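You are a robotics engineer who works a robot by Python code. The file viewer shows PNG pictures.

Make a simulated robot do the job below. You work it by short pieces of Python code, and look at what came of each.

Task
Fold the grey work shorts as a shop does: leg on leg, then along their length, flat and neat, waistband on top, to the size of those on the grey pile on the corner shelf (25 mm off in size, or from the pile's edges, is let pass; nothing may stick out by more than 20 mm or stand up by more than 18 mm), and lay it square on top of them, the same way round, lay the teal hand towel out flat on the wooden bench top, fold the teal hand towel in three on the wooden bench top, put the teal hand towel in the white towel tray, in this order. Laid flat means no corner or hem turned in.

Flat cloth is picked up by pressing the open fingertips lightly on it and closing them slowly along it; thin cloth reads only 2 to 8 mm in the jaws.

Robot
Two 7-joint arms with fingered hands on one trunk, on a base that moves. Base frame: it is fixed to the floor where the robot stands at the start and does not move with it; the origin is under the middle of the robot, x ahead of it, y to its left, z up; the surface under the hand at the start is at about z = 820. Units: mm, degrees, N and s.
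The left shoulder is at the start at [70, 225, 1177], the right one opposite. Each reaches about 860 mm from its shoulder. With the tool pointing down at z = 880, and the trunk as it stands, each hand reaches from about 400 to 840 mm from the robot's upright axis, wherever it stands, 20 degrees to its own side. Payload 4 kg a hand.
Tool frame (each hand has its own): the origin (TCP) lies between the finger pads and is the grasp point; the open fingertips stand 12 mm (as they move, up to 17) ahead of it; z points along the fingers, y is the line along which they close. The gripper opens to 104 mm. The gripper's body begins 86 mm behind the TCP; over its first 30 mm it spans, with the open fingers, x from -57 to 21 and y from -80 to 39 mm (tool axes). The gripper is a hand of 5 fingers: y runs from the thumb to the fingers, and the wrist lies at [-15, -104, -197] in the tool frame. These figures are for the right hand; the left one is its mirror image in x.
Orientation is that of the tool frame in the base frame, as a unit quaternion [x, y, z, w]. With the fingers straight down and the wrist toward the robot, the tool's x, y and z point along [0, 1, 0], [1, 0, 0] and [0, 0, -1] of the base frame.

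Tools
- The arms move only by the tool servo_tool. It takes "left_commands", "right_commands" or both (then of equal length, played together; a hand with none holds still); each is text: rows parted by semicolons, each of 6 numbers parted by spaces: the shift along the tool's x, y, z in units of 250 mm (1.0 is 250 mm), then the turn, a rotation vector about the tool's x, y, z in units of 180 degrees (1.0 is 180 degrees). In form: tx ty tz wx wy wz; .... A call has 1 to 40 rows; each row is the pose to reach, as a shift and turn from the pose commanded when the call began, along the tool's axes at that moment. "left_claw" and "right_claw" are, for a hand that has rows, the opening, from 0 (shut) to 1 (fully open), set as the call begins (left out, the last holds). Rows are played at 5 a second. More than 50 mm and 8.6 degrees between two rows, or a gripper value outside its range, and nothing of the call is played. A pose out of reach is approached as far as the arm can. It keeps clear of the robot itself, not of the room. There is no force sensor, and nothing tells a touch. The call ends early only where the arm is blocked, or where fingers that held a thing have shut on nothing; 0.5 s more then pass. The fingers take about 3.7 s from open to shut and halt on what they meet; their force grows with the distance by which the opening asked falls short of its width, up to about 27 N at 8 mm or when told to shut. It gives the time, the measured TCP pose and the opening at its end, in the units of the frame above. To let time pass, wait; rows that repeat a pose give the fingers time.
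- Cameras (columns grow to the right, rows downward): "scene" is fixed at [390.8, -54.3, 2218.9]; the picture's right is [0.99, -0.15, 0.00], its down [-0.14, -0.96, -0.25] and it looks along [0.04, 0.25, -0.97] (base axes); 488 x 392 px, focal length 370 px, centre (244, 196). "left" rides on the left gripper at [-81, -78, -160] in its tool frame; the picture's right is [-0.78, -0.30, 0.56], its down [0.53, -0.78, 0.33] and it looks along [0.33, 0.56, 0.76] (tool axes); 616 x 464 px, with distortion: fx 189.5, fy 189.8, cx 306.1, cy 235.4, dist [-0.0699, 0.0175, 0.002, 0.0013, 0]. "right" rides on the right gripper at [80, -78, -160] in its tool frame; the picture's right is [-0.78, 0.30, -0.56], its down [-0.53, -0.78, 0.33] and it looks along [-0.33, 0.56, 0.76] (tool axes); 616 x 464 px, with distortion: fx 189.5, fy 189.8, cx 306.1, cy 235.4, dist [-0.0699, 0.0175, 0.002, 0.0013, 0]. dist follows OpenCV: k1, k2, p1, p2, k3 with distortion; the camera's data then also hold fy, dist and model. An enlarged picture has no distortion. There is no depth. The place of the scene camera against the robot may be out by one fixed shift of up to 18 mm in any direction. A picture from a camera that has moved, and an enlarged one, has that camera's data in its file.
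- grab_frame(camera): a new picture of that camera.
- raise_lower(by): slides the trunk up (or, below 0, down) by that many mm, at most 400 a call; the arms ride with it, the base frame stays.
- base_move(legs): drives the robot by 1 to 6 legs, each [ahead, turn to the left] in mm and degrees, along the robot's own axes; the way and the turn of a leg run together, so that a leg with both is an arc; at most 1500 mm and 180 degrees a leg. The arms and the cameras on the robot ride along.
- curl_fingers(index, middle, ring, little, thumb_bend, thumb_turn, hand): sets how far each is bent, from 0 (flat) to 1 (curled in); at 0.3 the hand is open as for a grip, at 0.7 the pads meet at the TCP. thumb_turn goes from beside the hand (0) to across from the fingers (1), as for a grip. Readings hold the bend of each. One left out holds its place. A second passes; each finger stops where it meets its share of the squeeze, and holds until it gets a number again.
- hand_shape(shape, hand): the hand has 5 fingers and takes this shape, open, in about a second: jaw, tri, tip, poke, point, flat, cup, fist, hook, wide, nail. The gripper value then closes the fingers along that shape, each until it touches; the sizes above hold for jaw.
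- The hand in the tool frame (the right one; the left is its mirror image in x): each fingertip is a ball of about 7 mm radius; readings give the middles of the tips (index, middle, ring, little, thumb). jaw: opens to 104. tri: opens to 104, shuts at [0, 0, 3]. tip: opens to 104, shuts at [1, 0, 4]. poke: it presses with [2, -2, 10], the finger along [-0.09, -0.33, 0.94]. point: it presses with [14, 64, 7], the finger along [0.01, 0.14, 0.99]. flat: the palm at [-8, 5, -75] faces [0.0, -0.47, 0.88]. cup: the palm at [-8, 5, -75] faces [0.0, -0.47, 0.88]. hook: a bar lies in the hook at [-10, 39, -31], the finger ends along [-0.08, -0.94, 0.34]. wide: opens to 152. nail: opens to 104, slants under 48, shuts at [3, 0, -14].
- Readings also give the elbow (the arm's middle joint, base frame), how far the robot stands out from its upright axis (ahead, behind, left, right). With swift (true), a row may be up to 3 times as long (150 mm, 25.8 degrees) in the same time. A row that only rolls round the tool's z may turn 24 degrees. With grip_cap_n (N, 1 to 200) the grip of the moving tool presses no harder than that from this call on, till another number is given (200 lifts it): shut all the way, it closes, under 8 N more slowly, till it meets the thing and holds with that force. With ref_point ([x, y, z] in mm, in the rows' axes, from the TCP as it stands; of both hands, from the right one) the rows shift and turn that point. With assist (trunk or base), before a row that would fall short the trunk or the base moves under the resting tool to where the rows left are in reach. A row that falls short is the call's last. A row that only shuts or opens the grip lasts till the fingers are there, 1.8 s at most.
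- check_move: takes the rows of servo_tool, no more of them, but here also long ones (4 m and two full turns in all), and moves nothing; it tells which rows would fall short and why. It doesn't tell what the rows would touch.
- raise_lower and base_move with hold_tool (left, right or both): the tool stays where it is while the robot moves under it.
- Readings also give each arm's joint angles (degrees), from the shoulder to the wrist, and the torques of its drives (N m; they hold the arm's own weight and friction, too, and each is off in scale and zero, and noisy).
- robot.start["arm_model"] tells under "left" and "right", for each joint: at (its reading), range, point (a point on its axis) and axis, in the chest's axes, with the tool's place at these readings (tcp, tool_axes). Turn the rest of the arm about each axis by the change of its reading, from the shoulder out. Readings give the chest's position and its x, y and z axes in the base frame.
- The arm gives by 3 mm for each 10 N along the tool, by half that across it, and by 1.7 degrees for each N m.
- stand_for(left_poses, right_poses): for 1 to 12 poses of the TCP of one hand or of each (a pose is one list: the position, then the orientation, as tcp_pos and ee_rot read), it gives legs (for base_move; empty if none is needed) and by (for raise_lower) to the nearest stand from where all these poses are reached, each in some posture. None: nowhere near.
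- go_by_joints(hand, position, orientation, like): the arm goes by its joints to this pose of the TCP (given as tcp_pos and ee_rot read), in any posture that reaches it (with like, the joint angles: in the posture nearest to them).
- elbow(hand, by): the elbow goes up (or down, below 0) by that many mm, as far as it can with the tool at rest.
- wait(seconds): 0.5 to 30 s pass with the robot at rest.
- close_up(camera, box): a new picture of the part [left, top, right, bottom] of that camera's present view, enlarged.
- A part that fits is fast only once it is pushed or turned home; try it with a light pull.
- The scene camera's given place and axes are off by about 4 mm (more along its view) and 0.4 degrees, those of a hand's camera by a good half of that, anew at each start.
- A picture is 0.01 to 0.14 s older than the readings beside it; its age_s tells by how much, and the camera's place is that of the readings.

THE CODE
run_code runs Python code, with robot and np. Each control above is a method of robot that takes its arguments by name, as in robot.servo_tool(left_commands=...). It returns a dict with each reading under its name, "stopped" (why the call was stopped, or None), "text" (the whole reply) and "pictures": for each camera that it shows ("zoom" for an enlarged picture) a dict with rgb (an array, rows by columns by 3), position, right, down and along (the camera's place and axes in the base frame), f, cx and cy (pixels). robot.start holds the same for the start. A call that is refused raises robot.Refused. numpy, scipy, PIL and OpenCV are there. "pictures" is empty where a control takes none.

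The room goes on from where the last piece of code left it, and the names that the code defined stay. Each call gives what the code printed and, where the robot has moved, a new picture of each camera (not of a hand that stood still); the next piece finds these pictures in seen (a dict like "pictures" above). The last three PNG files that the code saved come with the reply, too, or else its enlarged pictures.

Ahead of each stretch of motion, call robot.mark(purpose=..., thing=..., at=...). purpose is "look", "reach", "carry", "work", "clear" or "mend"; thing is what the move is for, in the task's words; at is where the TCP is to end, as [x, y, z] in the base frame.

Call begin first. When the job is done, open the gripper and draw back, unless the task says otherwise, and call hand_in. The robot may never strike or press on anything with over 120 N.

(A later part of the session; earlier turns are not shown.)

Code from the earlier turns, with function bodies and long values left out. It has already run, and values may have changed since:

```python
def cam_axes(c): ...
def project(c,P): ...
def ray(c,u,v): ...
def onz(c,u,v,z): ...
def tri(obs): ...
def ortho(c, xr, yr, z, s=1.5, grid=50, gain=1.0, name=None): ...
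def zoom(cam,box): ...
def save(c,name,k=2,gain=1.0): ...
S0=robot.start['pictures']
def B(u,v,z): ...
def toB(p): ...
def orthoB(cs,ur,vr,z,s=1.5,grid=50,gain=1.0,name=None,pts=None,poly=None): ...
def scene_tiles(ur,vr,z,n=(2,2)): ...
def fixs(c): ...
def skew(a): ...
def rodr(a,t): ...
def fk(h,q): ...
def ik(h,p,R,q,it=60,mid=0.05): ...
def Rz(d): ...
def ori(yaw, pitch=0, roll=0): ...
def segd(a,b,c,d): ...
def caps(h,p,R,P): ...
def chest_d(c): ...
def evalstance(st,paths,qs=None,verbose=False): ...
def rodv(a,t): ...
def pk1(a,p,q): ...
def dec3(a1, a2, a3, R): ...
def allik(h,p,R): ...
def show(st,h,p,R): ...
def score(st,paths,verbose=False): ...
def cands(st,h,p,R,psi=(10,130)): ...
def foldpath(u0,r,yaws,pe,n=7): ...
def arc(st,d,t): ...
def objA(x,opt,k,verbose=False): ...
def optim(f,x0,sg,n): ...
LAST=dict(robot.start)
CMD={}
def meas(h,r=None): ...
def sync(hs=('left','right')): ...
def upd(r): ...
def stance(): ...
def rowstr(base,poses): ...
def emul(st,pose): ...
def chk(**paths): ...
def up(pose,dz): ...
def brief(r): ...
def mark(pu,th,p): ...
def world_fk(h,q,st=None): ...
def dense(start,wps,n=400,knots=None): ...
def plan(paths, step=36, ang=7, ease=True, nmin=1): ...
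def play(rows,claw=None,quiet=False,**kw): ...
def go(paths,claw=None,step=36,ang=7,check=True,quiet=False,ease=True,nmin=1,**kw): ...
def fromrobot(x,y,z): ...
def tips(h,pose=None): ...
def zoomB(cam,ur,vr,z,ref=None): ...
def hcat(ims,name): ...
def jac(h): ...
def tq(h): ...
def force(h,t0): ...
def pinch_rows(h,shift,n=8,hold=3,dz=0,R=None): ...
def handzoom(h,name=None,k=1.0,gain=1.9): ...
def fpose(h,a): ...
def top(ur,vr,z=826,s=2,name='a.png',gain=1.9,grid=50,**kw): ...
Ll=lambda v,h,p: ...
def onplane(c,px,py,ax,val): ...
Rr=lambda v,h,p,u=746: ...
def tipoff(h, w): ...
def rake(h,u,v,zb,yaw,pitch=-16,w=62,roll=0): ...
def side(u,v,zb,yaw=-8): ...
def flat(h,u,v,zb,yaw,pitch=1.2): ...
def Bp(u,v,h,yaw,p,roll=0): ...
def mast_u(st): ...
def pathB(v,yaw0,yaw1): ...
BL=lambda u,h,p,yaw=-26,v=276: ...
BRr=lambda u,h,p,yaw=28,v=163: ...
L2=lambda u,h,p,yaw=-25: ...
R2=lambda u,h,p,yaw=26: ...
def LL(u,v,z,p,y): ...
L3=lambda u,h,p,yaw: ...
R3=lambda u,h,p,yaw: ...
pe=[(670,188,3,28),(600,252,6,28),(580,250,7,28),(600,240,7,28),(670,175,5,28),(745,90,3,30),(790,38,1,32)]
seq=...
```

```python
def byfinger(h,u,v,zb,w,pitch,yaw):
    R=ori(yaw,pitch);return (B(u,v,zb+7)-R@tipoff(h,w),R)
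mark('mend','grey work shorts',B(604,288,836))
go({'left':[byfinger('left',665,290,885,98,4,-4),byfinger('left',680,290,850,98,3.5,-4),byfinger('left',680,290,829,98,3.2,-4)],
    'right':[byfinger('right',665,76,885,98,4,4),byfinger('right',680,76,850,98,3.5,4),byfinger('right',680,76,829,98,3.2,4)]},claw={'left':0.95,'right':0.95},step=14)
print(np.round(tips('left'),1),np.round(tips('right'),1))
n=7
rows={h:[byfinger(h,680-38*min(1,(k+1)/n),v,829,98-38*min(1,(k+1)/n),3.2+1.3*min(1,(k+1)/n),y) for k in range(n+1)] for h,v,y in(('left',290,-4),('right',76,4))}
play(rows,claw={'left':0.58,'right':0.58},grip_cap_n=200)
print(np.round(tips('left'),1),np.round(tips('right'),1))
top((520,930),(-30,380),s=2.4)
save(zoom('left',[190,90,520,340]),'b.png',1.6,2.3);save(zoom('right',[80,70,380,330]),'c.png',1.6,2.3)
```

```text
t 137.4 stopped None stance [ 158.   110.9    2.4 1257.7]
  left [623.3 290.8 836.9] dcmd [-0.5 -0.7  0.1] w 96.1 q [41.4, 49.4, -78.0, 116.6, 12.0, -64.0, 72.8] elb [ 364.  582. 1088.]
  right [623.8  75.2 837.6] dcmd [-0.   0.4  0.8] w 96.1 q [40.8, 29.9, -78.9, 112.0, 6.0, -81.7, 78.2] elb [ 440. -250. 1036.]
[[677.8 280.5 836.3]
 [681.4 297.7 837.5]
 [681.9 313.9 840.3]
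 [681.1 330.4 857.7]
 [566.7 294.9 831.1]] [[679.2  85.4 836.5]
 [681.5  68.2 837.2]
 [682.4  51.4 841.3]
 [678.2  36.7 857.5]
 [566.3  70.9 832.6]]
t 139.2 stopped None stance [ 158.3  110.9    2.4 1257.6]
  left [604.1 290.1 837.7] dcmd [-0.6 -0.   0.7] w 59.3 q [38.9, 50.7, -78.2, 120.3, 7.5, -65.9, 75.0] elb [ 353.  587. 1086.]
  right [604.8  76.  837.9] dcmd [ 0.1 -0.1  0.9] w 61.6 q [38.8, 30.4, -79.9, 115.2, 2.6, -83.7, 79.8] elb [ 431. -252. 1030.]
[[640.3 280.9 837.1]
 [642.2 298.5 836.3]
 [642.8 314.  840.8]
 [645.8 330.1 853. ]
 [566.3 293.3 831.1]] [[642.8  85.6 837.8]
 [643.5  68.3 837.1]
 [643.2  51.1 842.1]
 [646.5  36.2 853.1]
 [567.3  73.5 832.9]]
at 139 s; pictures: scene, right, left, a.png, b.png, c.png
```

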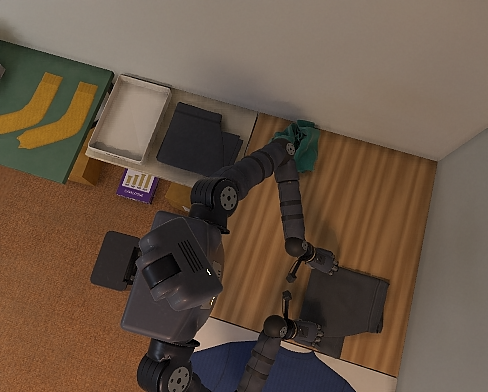

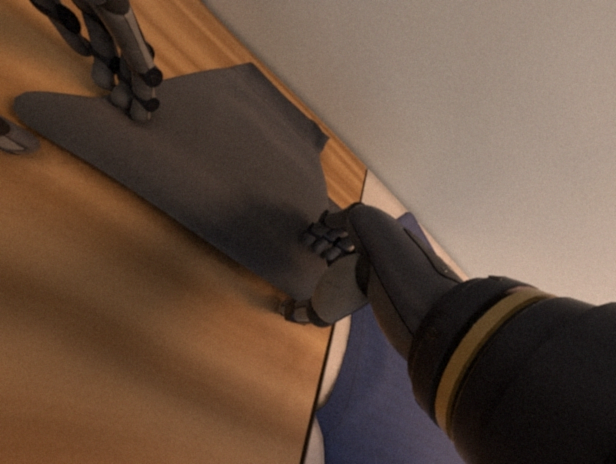

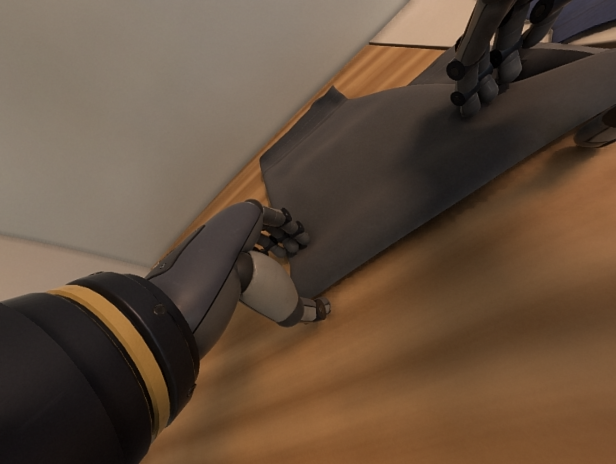

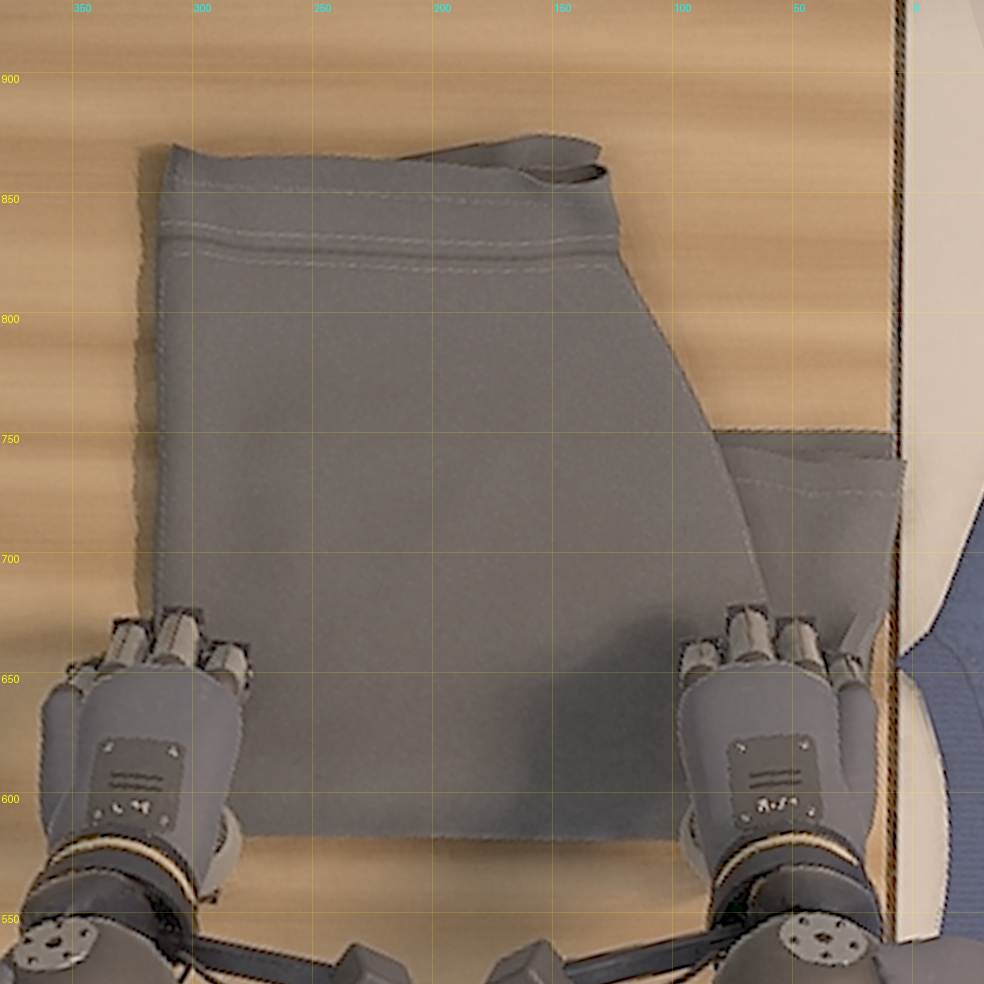

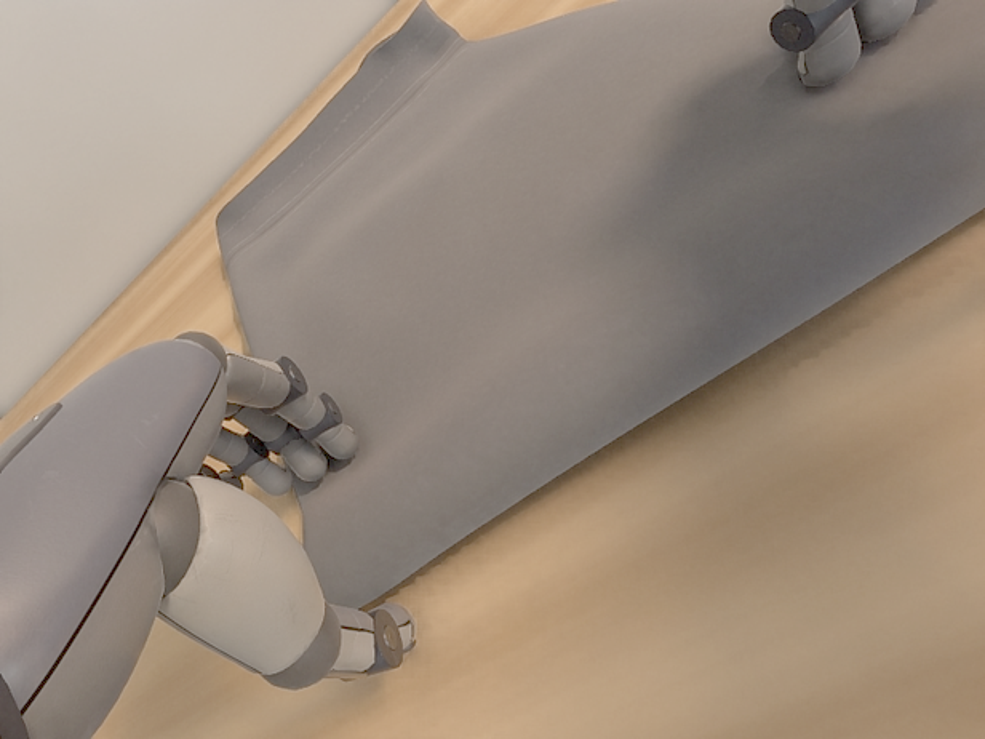

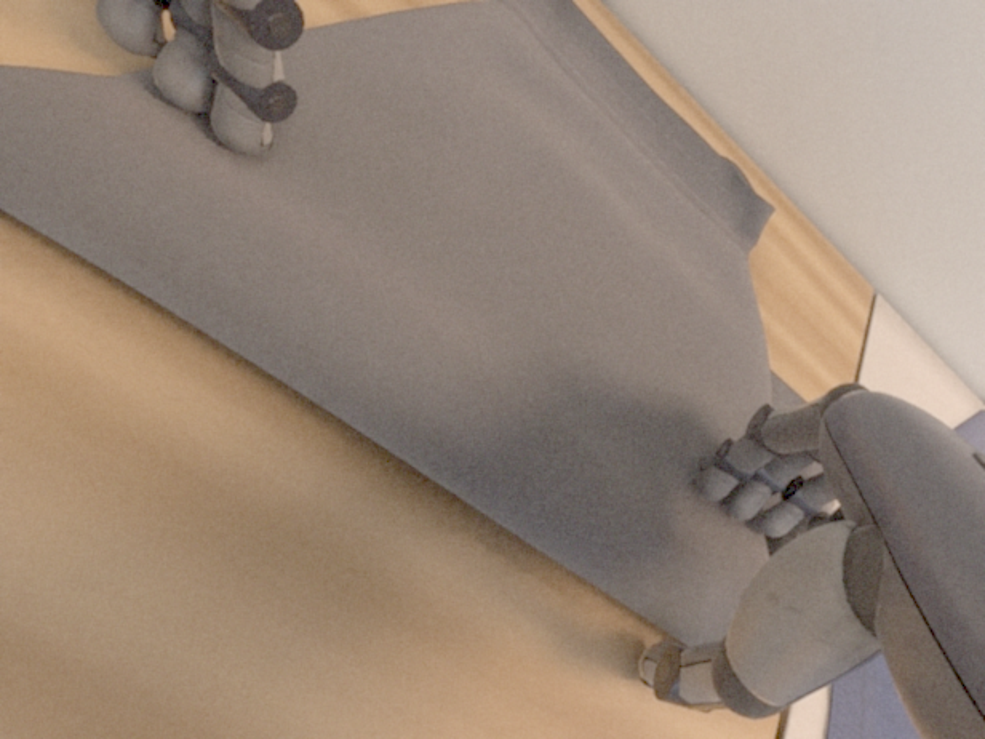

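```python
def W(h,u,z,p,yaw=33,roll=12,v=None):
    # roll>0 leans the wrist outward
    return (B(u,(296 if h=='left' else 151) if v is None else v,z),ori(-yaw if h=='left' else yaw,p,-roll if h=='left' else roll))
print(np.round(toB(W('left',0,0,0,0)[1][:,2]),2),np.round(toB(W('right',0,0,0,0)[1][:,2]),2))
def camsep(pl,pr):
    return np.linalg.norm(pl[0]+pl[1]@np.array([-81,-78,-160])-pr[0]-pr[1]@np.array([80,-78,-160]))
PP={h:[W(h,852,836,-4,v=285 if h=='left' else 160),W(h,835,838,-4),W(h,700,985,-15),W(h,565,1082,-28),W(h,680,980,-24),W(h,790,860,-22),W(h,800,865,-22)] for h in CMD}
print([round(camsep(a,b)) for a,b in zip(PP['left'],PP['right'])])
score(stance(),PP,True);print();score(arc(stance(),40,0),PP,True)
```

```text
[ 0.   -0.21 -0.98] [-0.    0.21 -0.98]
[120, 140, 102, 55, 70, 77, 77]
0 left 4 12 [ 56.   4. -11.  28.  41. -63. -39.]
0 right 1 12 [ 58. -10. -19.  22.  33. -51. -18.]
  arms 61
1 left 15 12 [ 49.   6.  -9.  40.  40. -68. -36.]
1 right 13 12 [ 50.  -7. -21.  38.  30. -58. -14.]
  arms 81
2 left 52 90 [ 82.  46. -90.  92.  90. -61.  15.]
2 right 45 90 [ 84.  22. -93.  87.  79. -61.  42.]
  arms 43
3 left 29 84 [ 88.  53. -80. 115.  97. -85.  33.]
3 right 38 96 [ 99.  22. -93. 106.  96. -75.  60.]
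  arms -8
4 left 49 96 [ 88.  42. -98.  90.  96. -65.  17.]
4 right 41 90 [ 84.  18. -93.  83.  86. -68.  41.]
  arms 7
5 left 19 12 [ 52.   4. -12.  44.  28. -86. -24.]
5 right 9 12 [ 56. -11. -21.  34.  24. -77.  -5.]
  arms 15
6 left 14 12 [ 55.   3. -12.  39.  28. -85. -25.]
6 right 4 12 [ 60. -12. -20.  27.  24. -74.  -7.]
  arms 15

0 left 29 12 [ 43.   6.  -9.  52.  38. -71. -31.]
0 right 25 42 [ 52.   3. -50.  48.  49. -54.   2.]
  arms 61
1 left 40 36 [ 43.  18. -30.  59.  56. -66. -21.]
1 right 36 84 [ 67.  13. -90.  57.  75. -39.  19.]
  arms 81
2 left 42 78 [ 68.  49. -71. 102.  80. -70.  19.]
2 right 47 84 [ 79.  25. -87.  97.  72. -66.  49.]
  arms 43
3 left 20 78 [ 78.  55. -68. 124.  94. -91.  39.]
3 right 30 90 [ 94.  23. -87. 114.  92. -80.  67.]
  arms -8
4 left 44 90 [ 82.  47. -90. 100.  89. -69.  23.]
4 right 44 90 [ 84.  21. -93.  93.  82. -69.  48.]
  arms 7
5 left 45 72 [ 61.  28. -70.  62.  77. -69.  -1.]
5 right 32 84 [ 71.   9. -90.  54.  82. -59.  21.]
  arms 15
6 left 39 60 [ 57.  24. -57.  58.  68. -75.  -5.]
6 right 28 60 [ 62.   5. -67.  51.  63. -70.  15.]
  arms 15
at 139 s; pictures: none, as the robot has not moved
```

```python
mark('mend','grey work shorts',B(838,149,838))
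go({'left':[up(CMD['left'],35),W('left',720,905,0,20,7,288),W('left',815,890,-4,33,12,285)],
    'right':[up(CMD['right'],35),W('right',720,905,0,20,7,115),W('right',815,890,-4,33,12,162)]},claw={'left':0.53,'right':0.53},step=38)
r=upd(robot.base_move(legs=[[36,0]]));sync()
go({'left':[W('left',857,865,-4,v=284),W('left',857,837.5,-4,v=284)],'right':[W('right',859,865,-4,v=162),W('right',859,837.5,-4,v=162)]},step=14)
print(np.round(tips('left'),1),np.round(tips('right'),1))
play({'left':pinch_rows('left',-23,n=9,hold=3,dz=-0.5),'right':pinch_rows('right',-23,n=9,hold=3,dz=-0.5)},claw={'left':0,'right':0},grip_cap_n=12)
hcat([handzoom('left'),handzoom('right')],'a.png');print(LAST['left_fingertips'],LAST['right_fingertips'])
save(zoom('left',[310,110,430,230]),'b.png',1.5,2.4);top((520,930),(-30,380),s=2.2,name='c.png')
```

```text
t 141.7 stopped None stance [ 158.8  111.     2.4 1257.6]
  left [815.1 285.1 890.3] dcmd [0.1 0.1 0.3] w 55.1 q [64.6, 29.4, -72.6, 58.9, 86.7, -51.3, -10.6] elb [ 483.  495. 1136.]
  right [814.9 162.1 890.4] dcmd [-0.1  0.1  0.4] w 54.0 q [62.5, 9.6, -68.4, 55.6, 62.9, -52.8, 13.7] elb [ 533. -135. 1113.]
t 144.6 stopped None stance [ 195.   112.2    2.4 1257.6]
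  left [854.6 283.1 839.7] dcmd [-2.4 -0.9  2.2] w 55.1 q [60.7, 24.7, -71.3, 50.1, 87.6, -47.9, -17.5] elb [ 522.  472. 1112.]
  right [856.6 161.5 839.2] dcmd [-2.4 -0.5  1.7] w 54.0 q [59.4, 5.7, -67.6, 45.4, 64.1, -47.1, 6.2] elb [ 563. -112. 1096.]
[[879.9 257.9 834.6]
 [889.6 272.7 831.3]
 [898.4 286.5 831.7]
 [909.9 300.4 840.4]
 [824.8 302.  839.4]] [[881.5 185.8 833.8]
 [890.4 171.8 830.9]
 [900.3 158.3 831.6]
 [911.7 145.3 840. ]
 [826.3 143.2 838.2]]
t 147.3 stopped None stance [ 194.7  112.3    2.4 1257.6]
  left [834.8 293.9 839.4] dcmd [-2.9 -2.6  2.4] w 0.0 q [58.9, 29.5, -71.5, 57.7, 86.0, -47.2, -14.1] elb [ 507.  497. 1110.]
  right [837.2 150.8 840.4] dcmd [-2.5  1.4  3.4] w 0.0 q [57.2, 10.9, -68.3, 55.5, 61.0, -48.1, 11.8] elb [ 555. -142. 1086.]
[[-7.3, 5.2, 4.9], [11.1, 3.0, 4.9], [27.1, 0.8, 1.1], [41.5, 1.1, -12.0], [-0.8, -8.9, 4.2]] [[6.9, 5.7, 5.2], [-10.9, 4.1, 6.1], [-26.8, 0.2, 0.6], [-42.7, 1.5, -12.1], [1.0, -10.8, 4.1]]
at 147 s; pictures: scene, right, left, a.png, b.png, c.png
```

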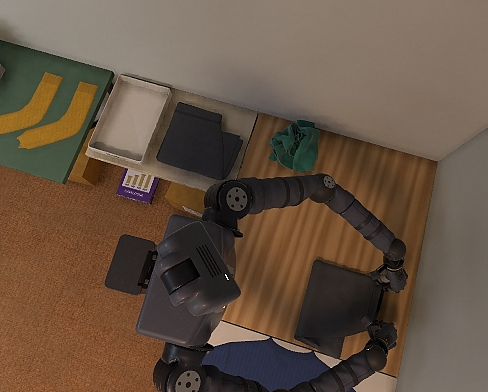

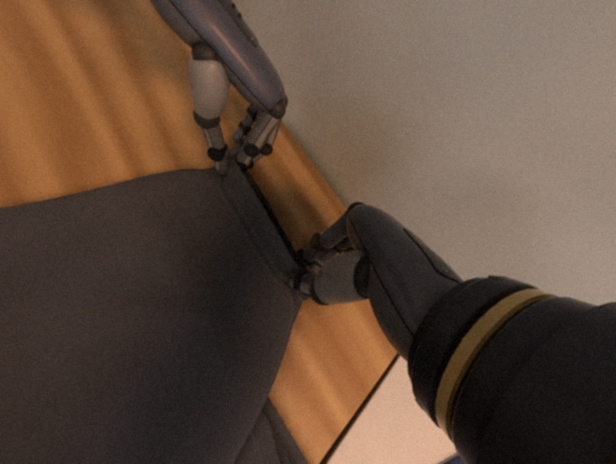

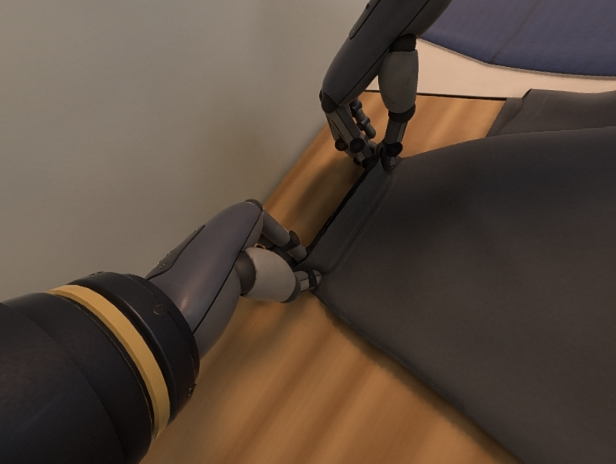

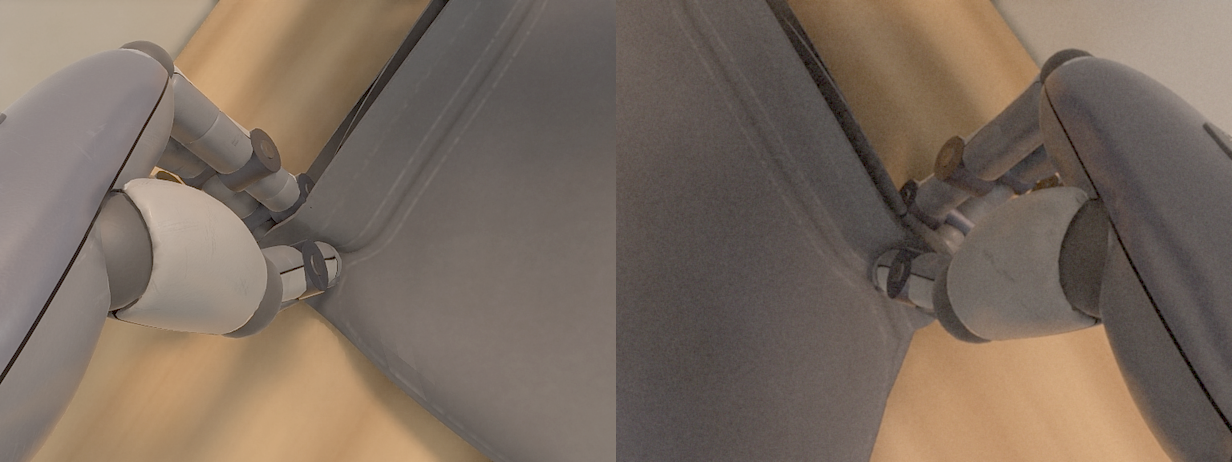

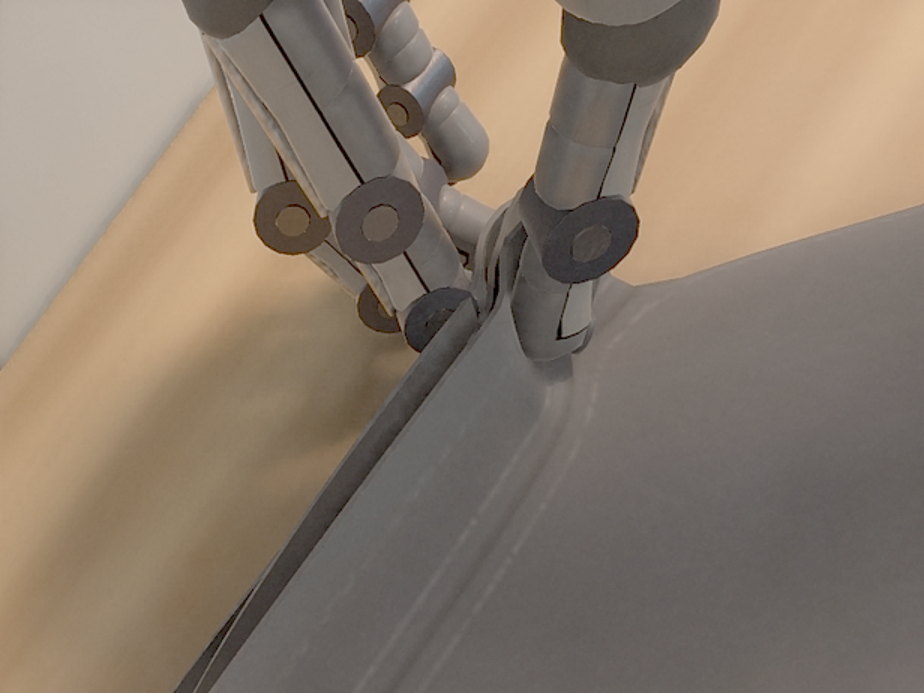

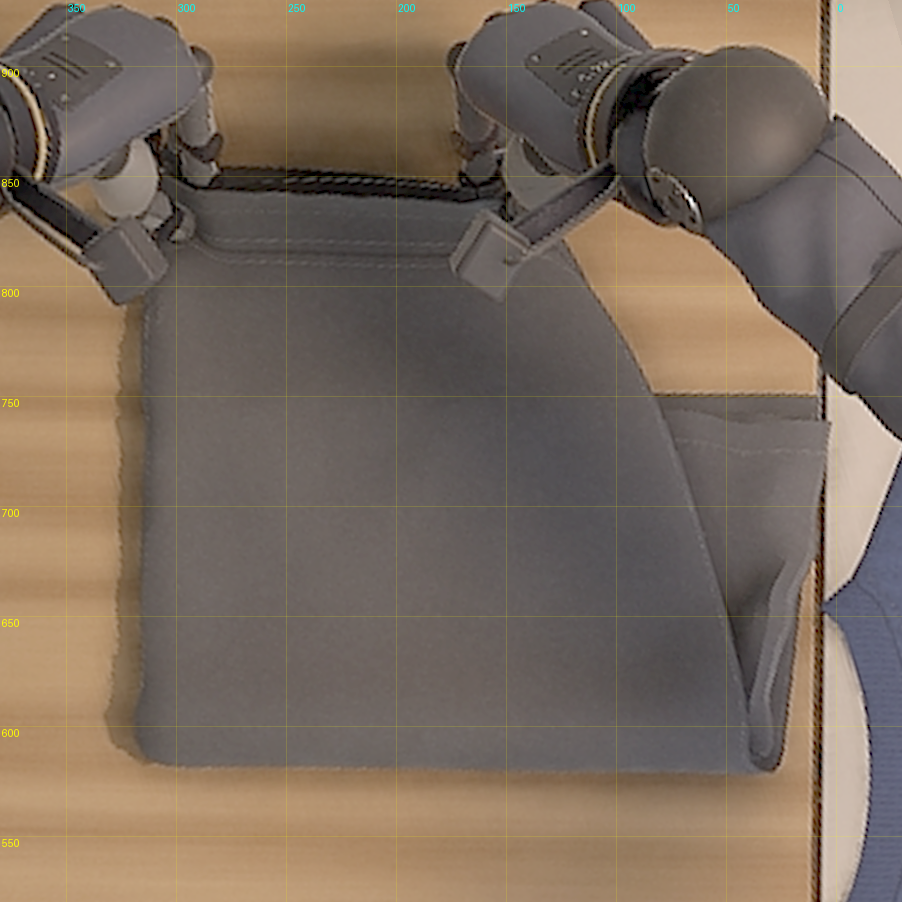

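```python
pe=[(828,856,-6),(750,935,-12),(655,1025,-20),(580,1083,-27),(560,1080,-28),(582,1070,-28),(655,1003,-26),(735,920,-24),(785,872,-23)]
go({h:[W(h,*x,v=295 if h=='left' else 150) for x in pe] for h in CMD},step=22)
top((520,930),(-30,380),s=2.2,name='c.png');hcat([handzoom('left'),handzoom('right')],'a.png')
```

```text
t 154.5 stopped None stance [ 195.   112.6    2.4 1257.4]
  left [782.3 293.4 873.4] dcmd [-2.7 -1.6  1.4] w 0.0 q [66.4, 29.2, -77.9, 63.8, 82.3, -67.2, 1.6] elb [ 524.  496. 1142.]
  right [781.7 151.6 873.3] dcmd [-3.3  1.6  1.3] w 0.0 q [64.2, 8.3, -73.2, 56.8, 67.8, -69.6, 19.9] elb [ 574. -125. 1119.]
at 154 s; pictures: scene, right, left, c.png, a.png
```

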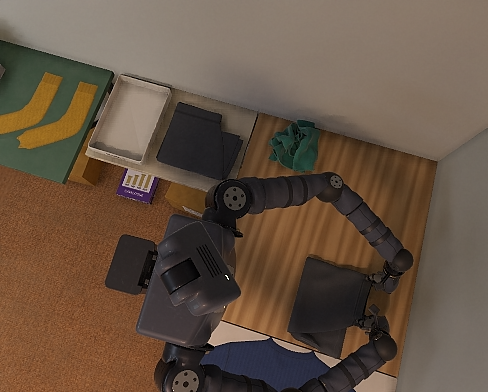

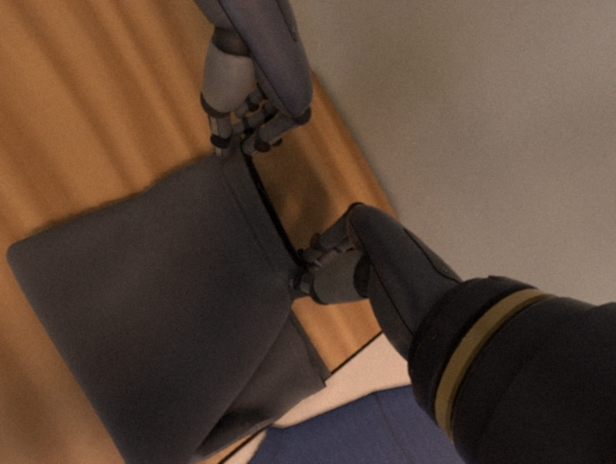

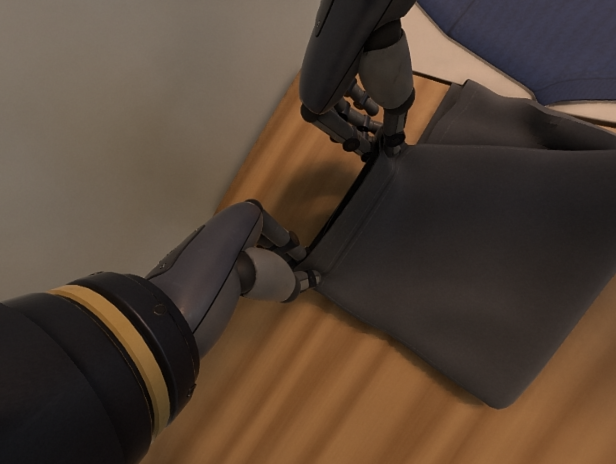

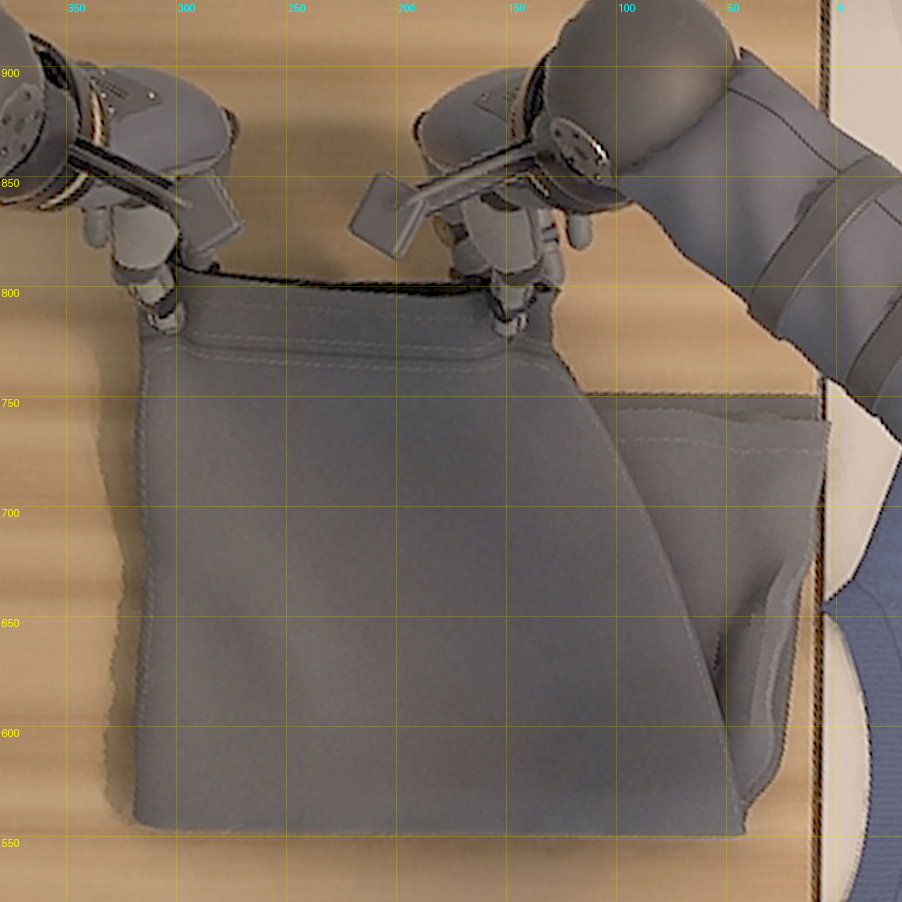

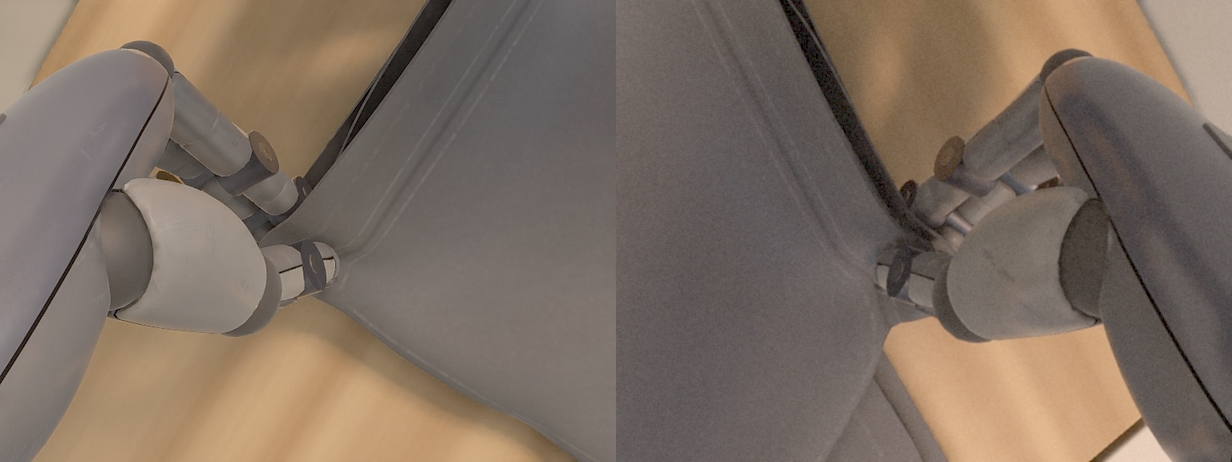

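```python
go({h:[W(h,808,861,-24,v=295 if h=='left' else 150)] for h in CMD},step=8)
top((520,930),(-30,380),s=2.2,name='c.png')
```

```text
t 156.0 stopped None stance [ 195.   112.7    2.4 1257.4]
  left [805.2 293.1 863. ] dcmd [-2.8 -1.9  2. ] w 0.0 q [67.0, 23.4, -77.1, 52.2, 83.5, -67.8, -4.5] elb [ 538.  465. 1140.]
  right [804.9 151.4 862.8] dcmd [-3.1  1.4  1.8] w 0.0 q [65.3, 3.0, -72.0, 44.1, 69.4, -68.3, 12.4] elb [ 577.  -95. 1125.]
at 156 s; pictures: scene, right, left, c.png
```

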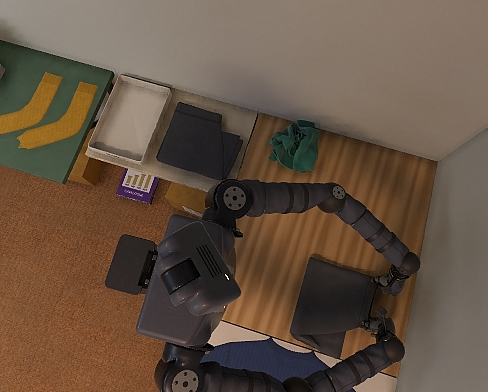

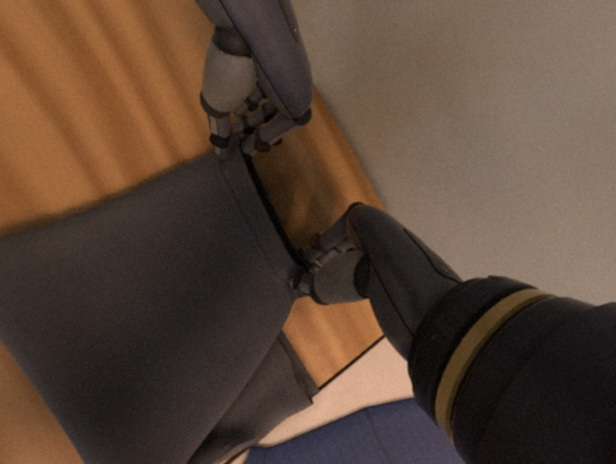

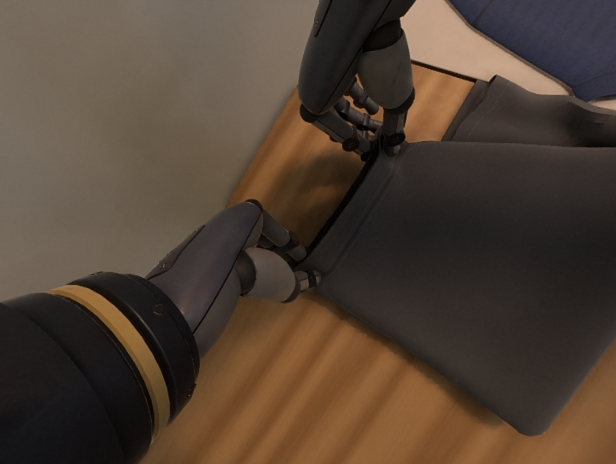

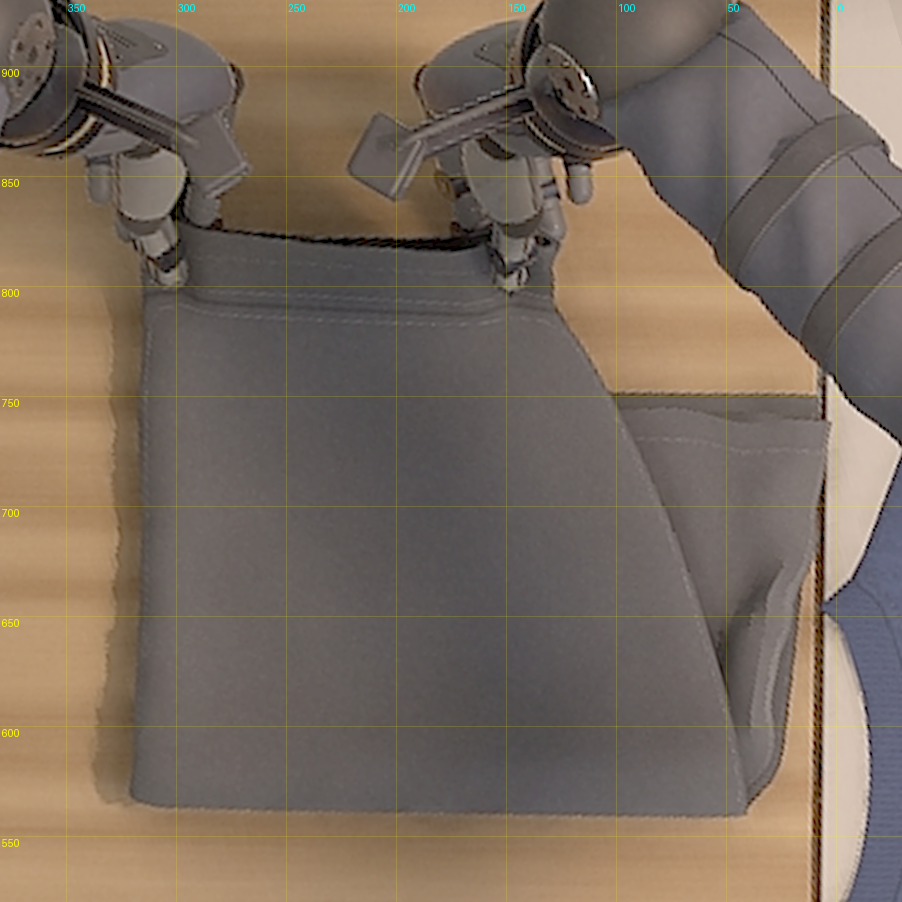

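```python
mark('clear','grey work shorts',B(845,150,890))
seq=[(809,861,-24),(812,861,-23),(817,861,-21),(823,861,-19),(830,861,-17),(838,861,-14),(845,863,-11),(849,872,-8),(848,888,-5)]
play({h:[W(h,*x,v=295 if h=='left' else 150) for x in seq] for h in CMD},claw={'left':0.45,'right':0.45},quiet=True)
mark('reach','grey work shorts',B(585,288,836))
go({'left':[W('left',800,915,0,26,8,293),W('left',640,915,5,10,2,290),W('left',560,895,6,5,0,288)],
    'right':[W('right',800,915,0,26,8,130),W('right',640,915,5,10,2,80),W('right',560,895,6,5,0,70)]},claw={'left':0.46,'right':0.46},step=40)
top((500,910),(-30,380),s=2.4)
save(zoom('left',[190,90,520,340]),'b.png',1.6,2.3);save(zoom('right',[80,70,380,330]),'c.png',1.6,2.3)
```

```text
t 160.6 stopped None stance [ 195.4  112.4    2.4 1257.5]
  left [557.4 287.3 896.7] dcmd [-2.6 -0.7  1.7] w 46.4 q [35.6, 57.8, -79.7, 141.0, 1.8, -78.0, 79.0] elb [ 359.  613. 1103.]
  right [557.8  70.  896.1] dcmd [-2.2 -0.   1.1] w 46.4 q [40.1, 32.3, -87.0, 134.8, -1.5, -100.7, 85.4] elb [ 468. -261. 1037.]
at 161 s; pictures: scene, right, left, a.png, b.png, c.png
```

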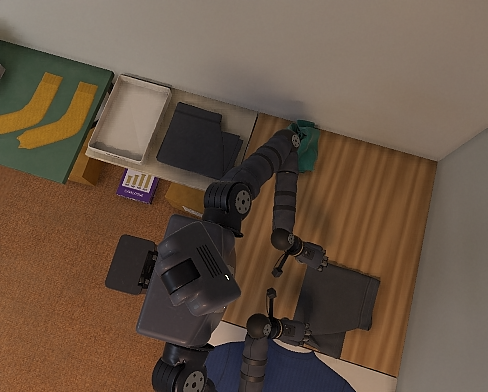

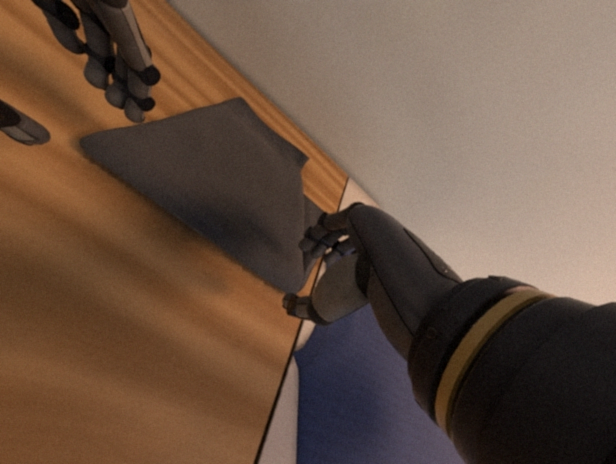

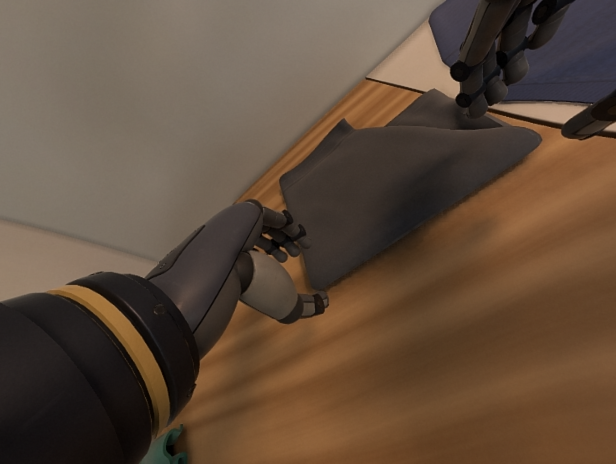

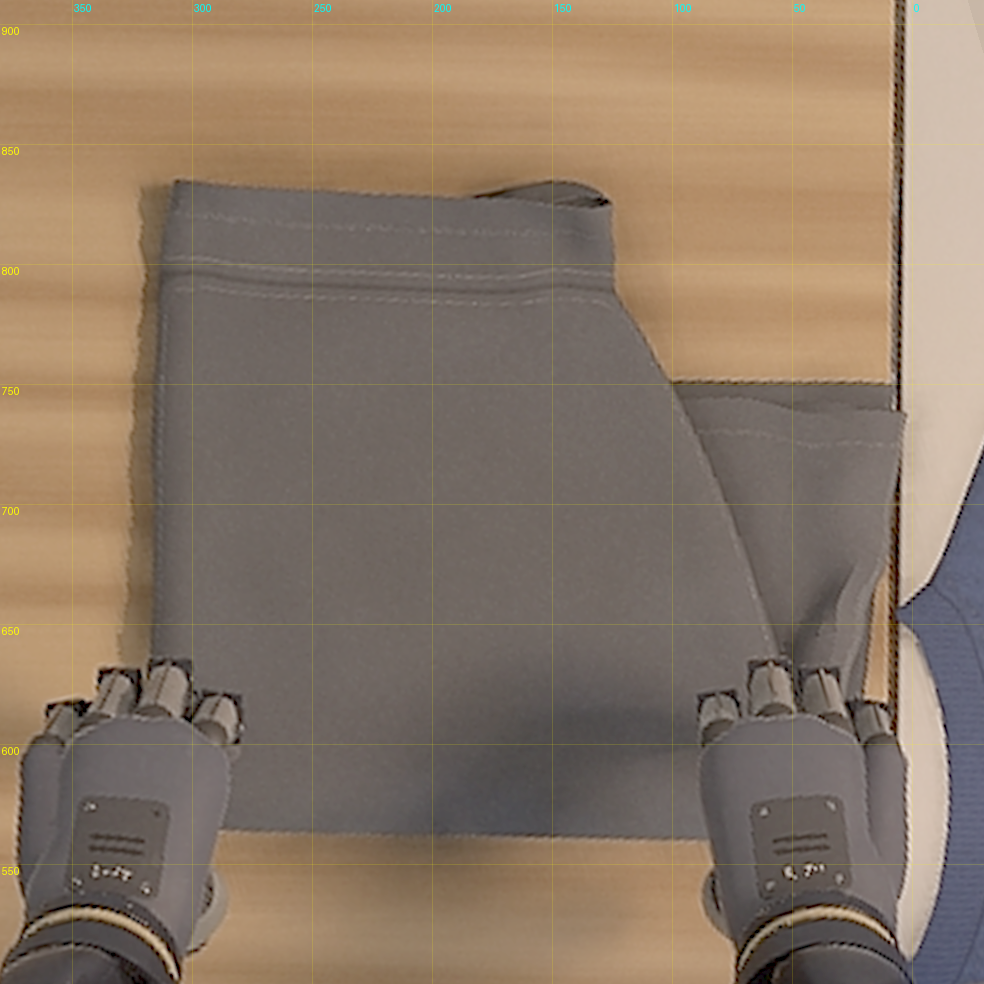

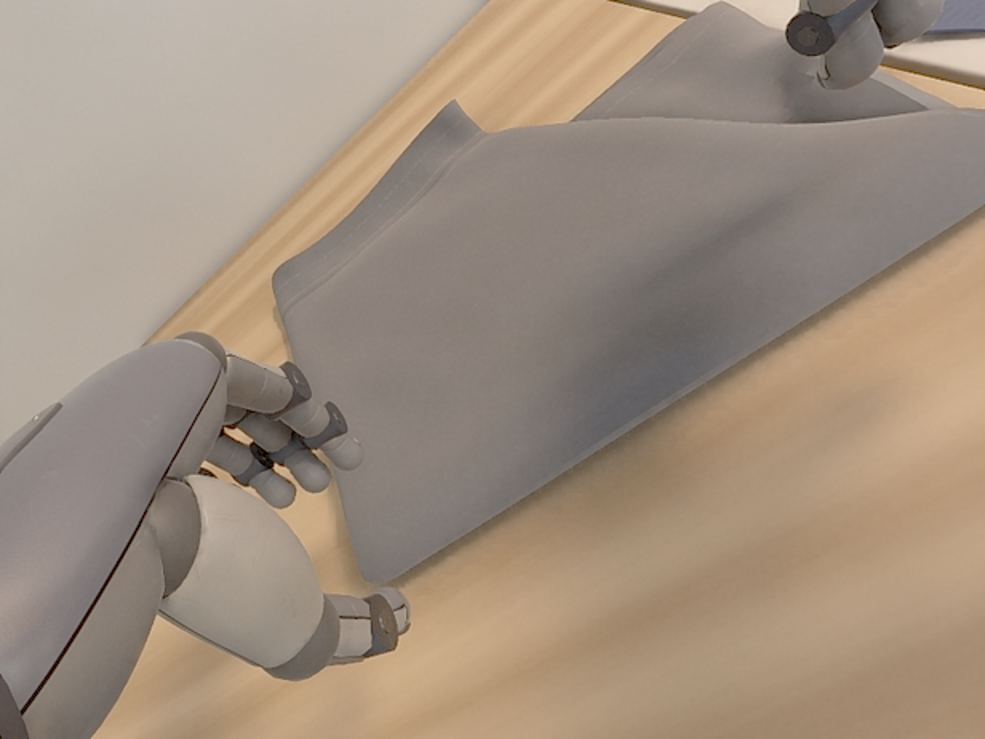

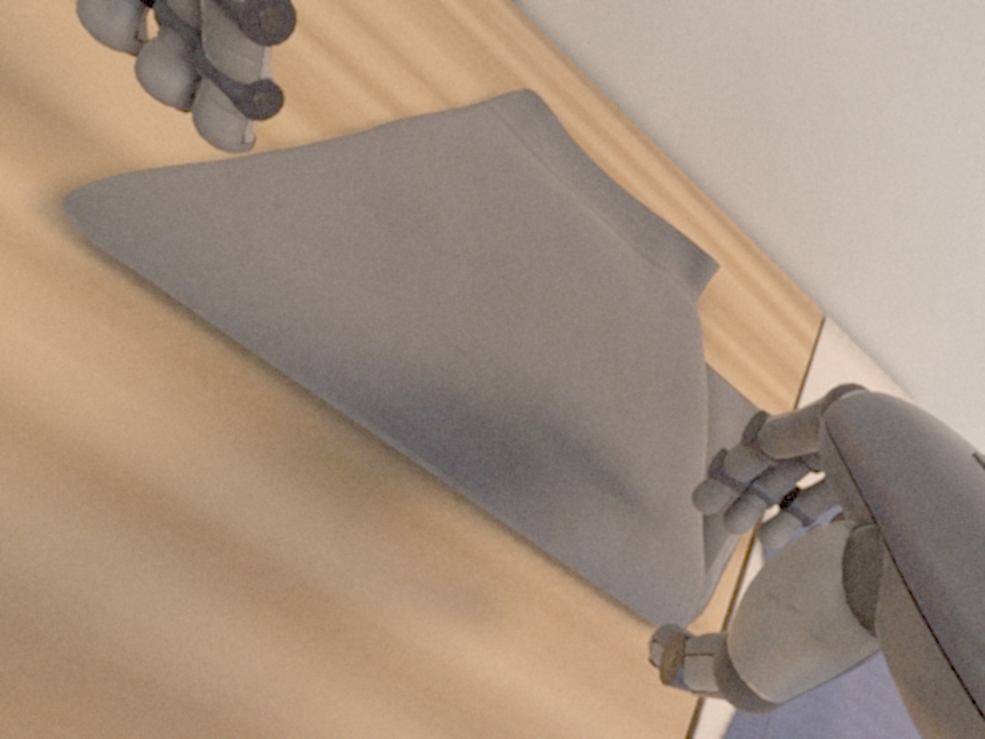

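```python
zl=zoom('left',[190,90,520,340]);zr=zoom('right',[80,70,380,330]);SC=fixs(S0['scene'])
def sobs(u,v,z=826):
    uv=project(SC,B(u,v,z));return (SC,uv[0],uv[1])
def T(*o):
    p,e=tri(o);return np.round(toB(p),1),e
print('waist outer',T((zl,455/1.6,100/1.6),(zr,718/1.6,265/1.6),sobs(824,126)))
print('waist centre',T((zl,276/1.6,267/1.6),(zr,532/1.6,90/1.6),sobs(834,306)))
print('band base outer',T((zl,487/1.6,133/1.6),(zr,698/1.6,298/1.6),sobs(791,125)))
print('hem outer',T((zl,720/1.6,2/1.6),sobs(738,2)))
def height_at(c,px,py,u,v):
    # point on the ray that the scene camera sees at (u,v)
    return T((c,px,py),sobs(u,v))
for z in (826,836,846,856):
    print(z,np.round(project(zl,B(828-(z-826)*.33,220,z))*1.6),np.round(project(zr,B(828-(z-826)*.33,220,z))*1.6))
```

```text
waist outer (array([814.9, 126. , 853. ]), [2.1, 2.3, 0.3])
waist centre (array([828.4, 297.1, 846.6]), [5.9, 3.6, 6.3])
band base outer (array([787.8, 124.2, 836.3]), [1.0, 1.1, 0.7])
hem outer (array([737.9,   3.5, 830.8]), [1.6, 1.6])
826 [365. 223.] [611. 193.]
836 [359. 216.] [615. 183.]
846 [352. 208.] [619. 173.]
856 [346. 200.] [624. 163.]
at 161 s; pictures: 293_zoom.png, 294_zoom.png
```

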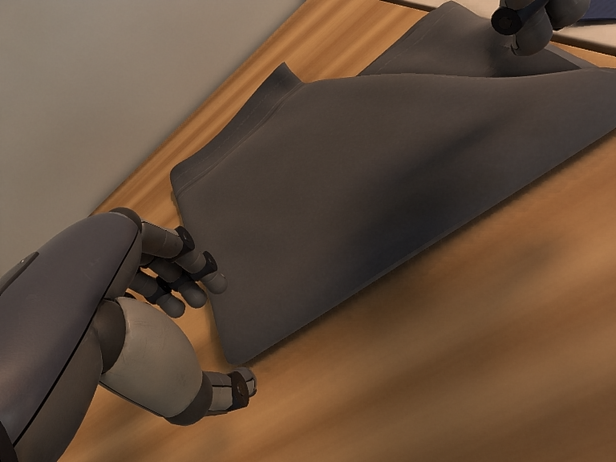

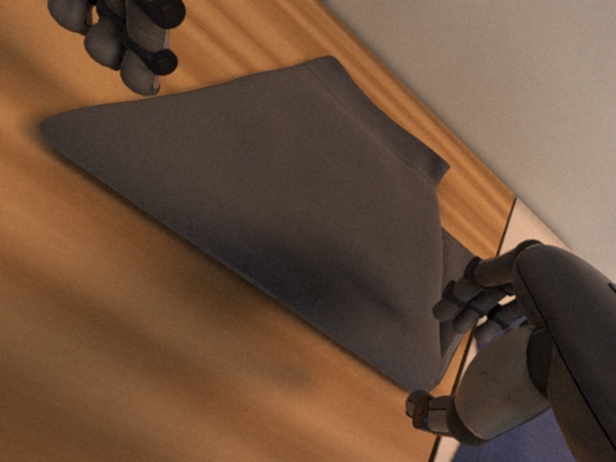

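```python
sync()
mark('reach','grey work shorts',B(598,284,838))
go({'left':[byfinger('left',608,287,862,46,7,-4),byfinger('left',610,287,829.5,46,7,-4)],
    'right':[byfinger('right',605,70,862,46,7,4),byfinger('right',607,70,829.5,46,7,4)]},step=14)
print(np.round(tips('left'),1),np.round(tips('right'),1))
play({'left':pinch_rows('left',18,n=7,hold=4,dz=1.5),'right':pinch_rows('right',18,n=7,hold=4,dz=1.5)},claw={'left':0,'right':0},grip_cap_n=18)
hcat([handzoom('left'),handzoom('right')],'a.png');print(LAST['left_fingertips'],LAST['right_fingertips'])
save(zoom('left',[390,60,590,230]),'b.png',1.5,2.4);top((500,910),(-30,380),s=2.2,name='c.png')
```

```text
t 162.3 stopped None stance [ 194.6  112.3    2.4 1258.4]
  left [579.1 286.5 837. ] dcmd [-0.6 -0.1  0.3] w 46.4 q [32.9, 53.8, -82.3, 129.2, -4.3, -70.6, 81.8] elb [ 361.  600. 1083.]
  right [576.1  70.9 836.9] dcmd [-0.5  0.3  0.2] w 46.4 q [36.4, 32.9, -89.1, 124.3, -7.2, -90.0, 87.6] elb [ 452. -265. 1027.]
[[609.7 278.3 837. ]
 [611.3 295.6 836.9]
 [611.4 312.  841. ]
 [613.5 326.9 852.9]
 [547.7 288.7 830.3]] [[606.5  80.1 837. ]
 [607.1  63.3 836.7]
 [608.7  45.1 841.1]
 [610.   30.4 853.5]
 [543.9  68.7 830.2]]
t 165.0 stopped None stance [ 193.8  112.1    2.4 1257.2]
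  left [597.4 284.2 840. ] dcmd [-0.2 -1.2  1.8] w 0.8 q [34.7, 52.7, -81.1, 127.2, -1.6, -69.5, 80.3] elb [ 370.  596. 1082.]
  right [593.8  72.5 840.8] dcmd [-0.8  0.7  2.6] w 0.8 q [38.7, 32.6, -88.1, 122.8, -4.3, -88.6, 87.1] elb [ 462. -262. 1032.]
[[-4.8, 5.0, 4.3], [12.7, 5.7, 3.2], [27.4, 1.1, 0.8], [42.6, 1.8, -12.4], [-1.4, -15.2, 2.7]] [[7.7, 1.1, 2.9], [-10.6, 2.7, 4.4], [-27.7, 0.5, 1.4], [-42.1, 2.0, -11.9], [1.2, -18.1, 2.4]]
at 166 s; pictures: scene, right, left, a.png, b.png, c.png
```

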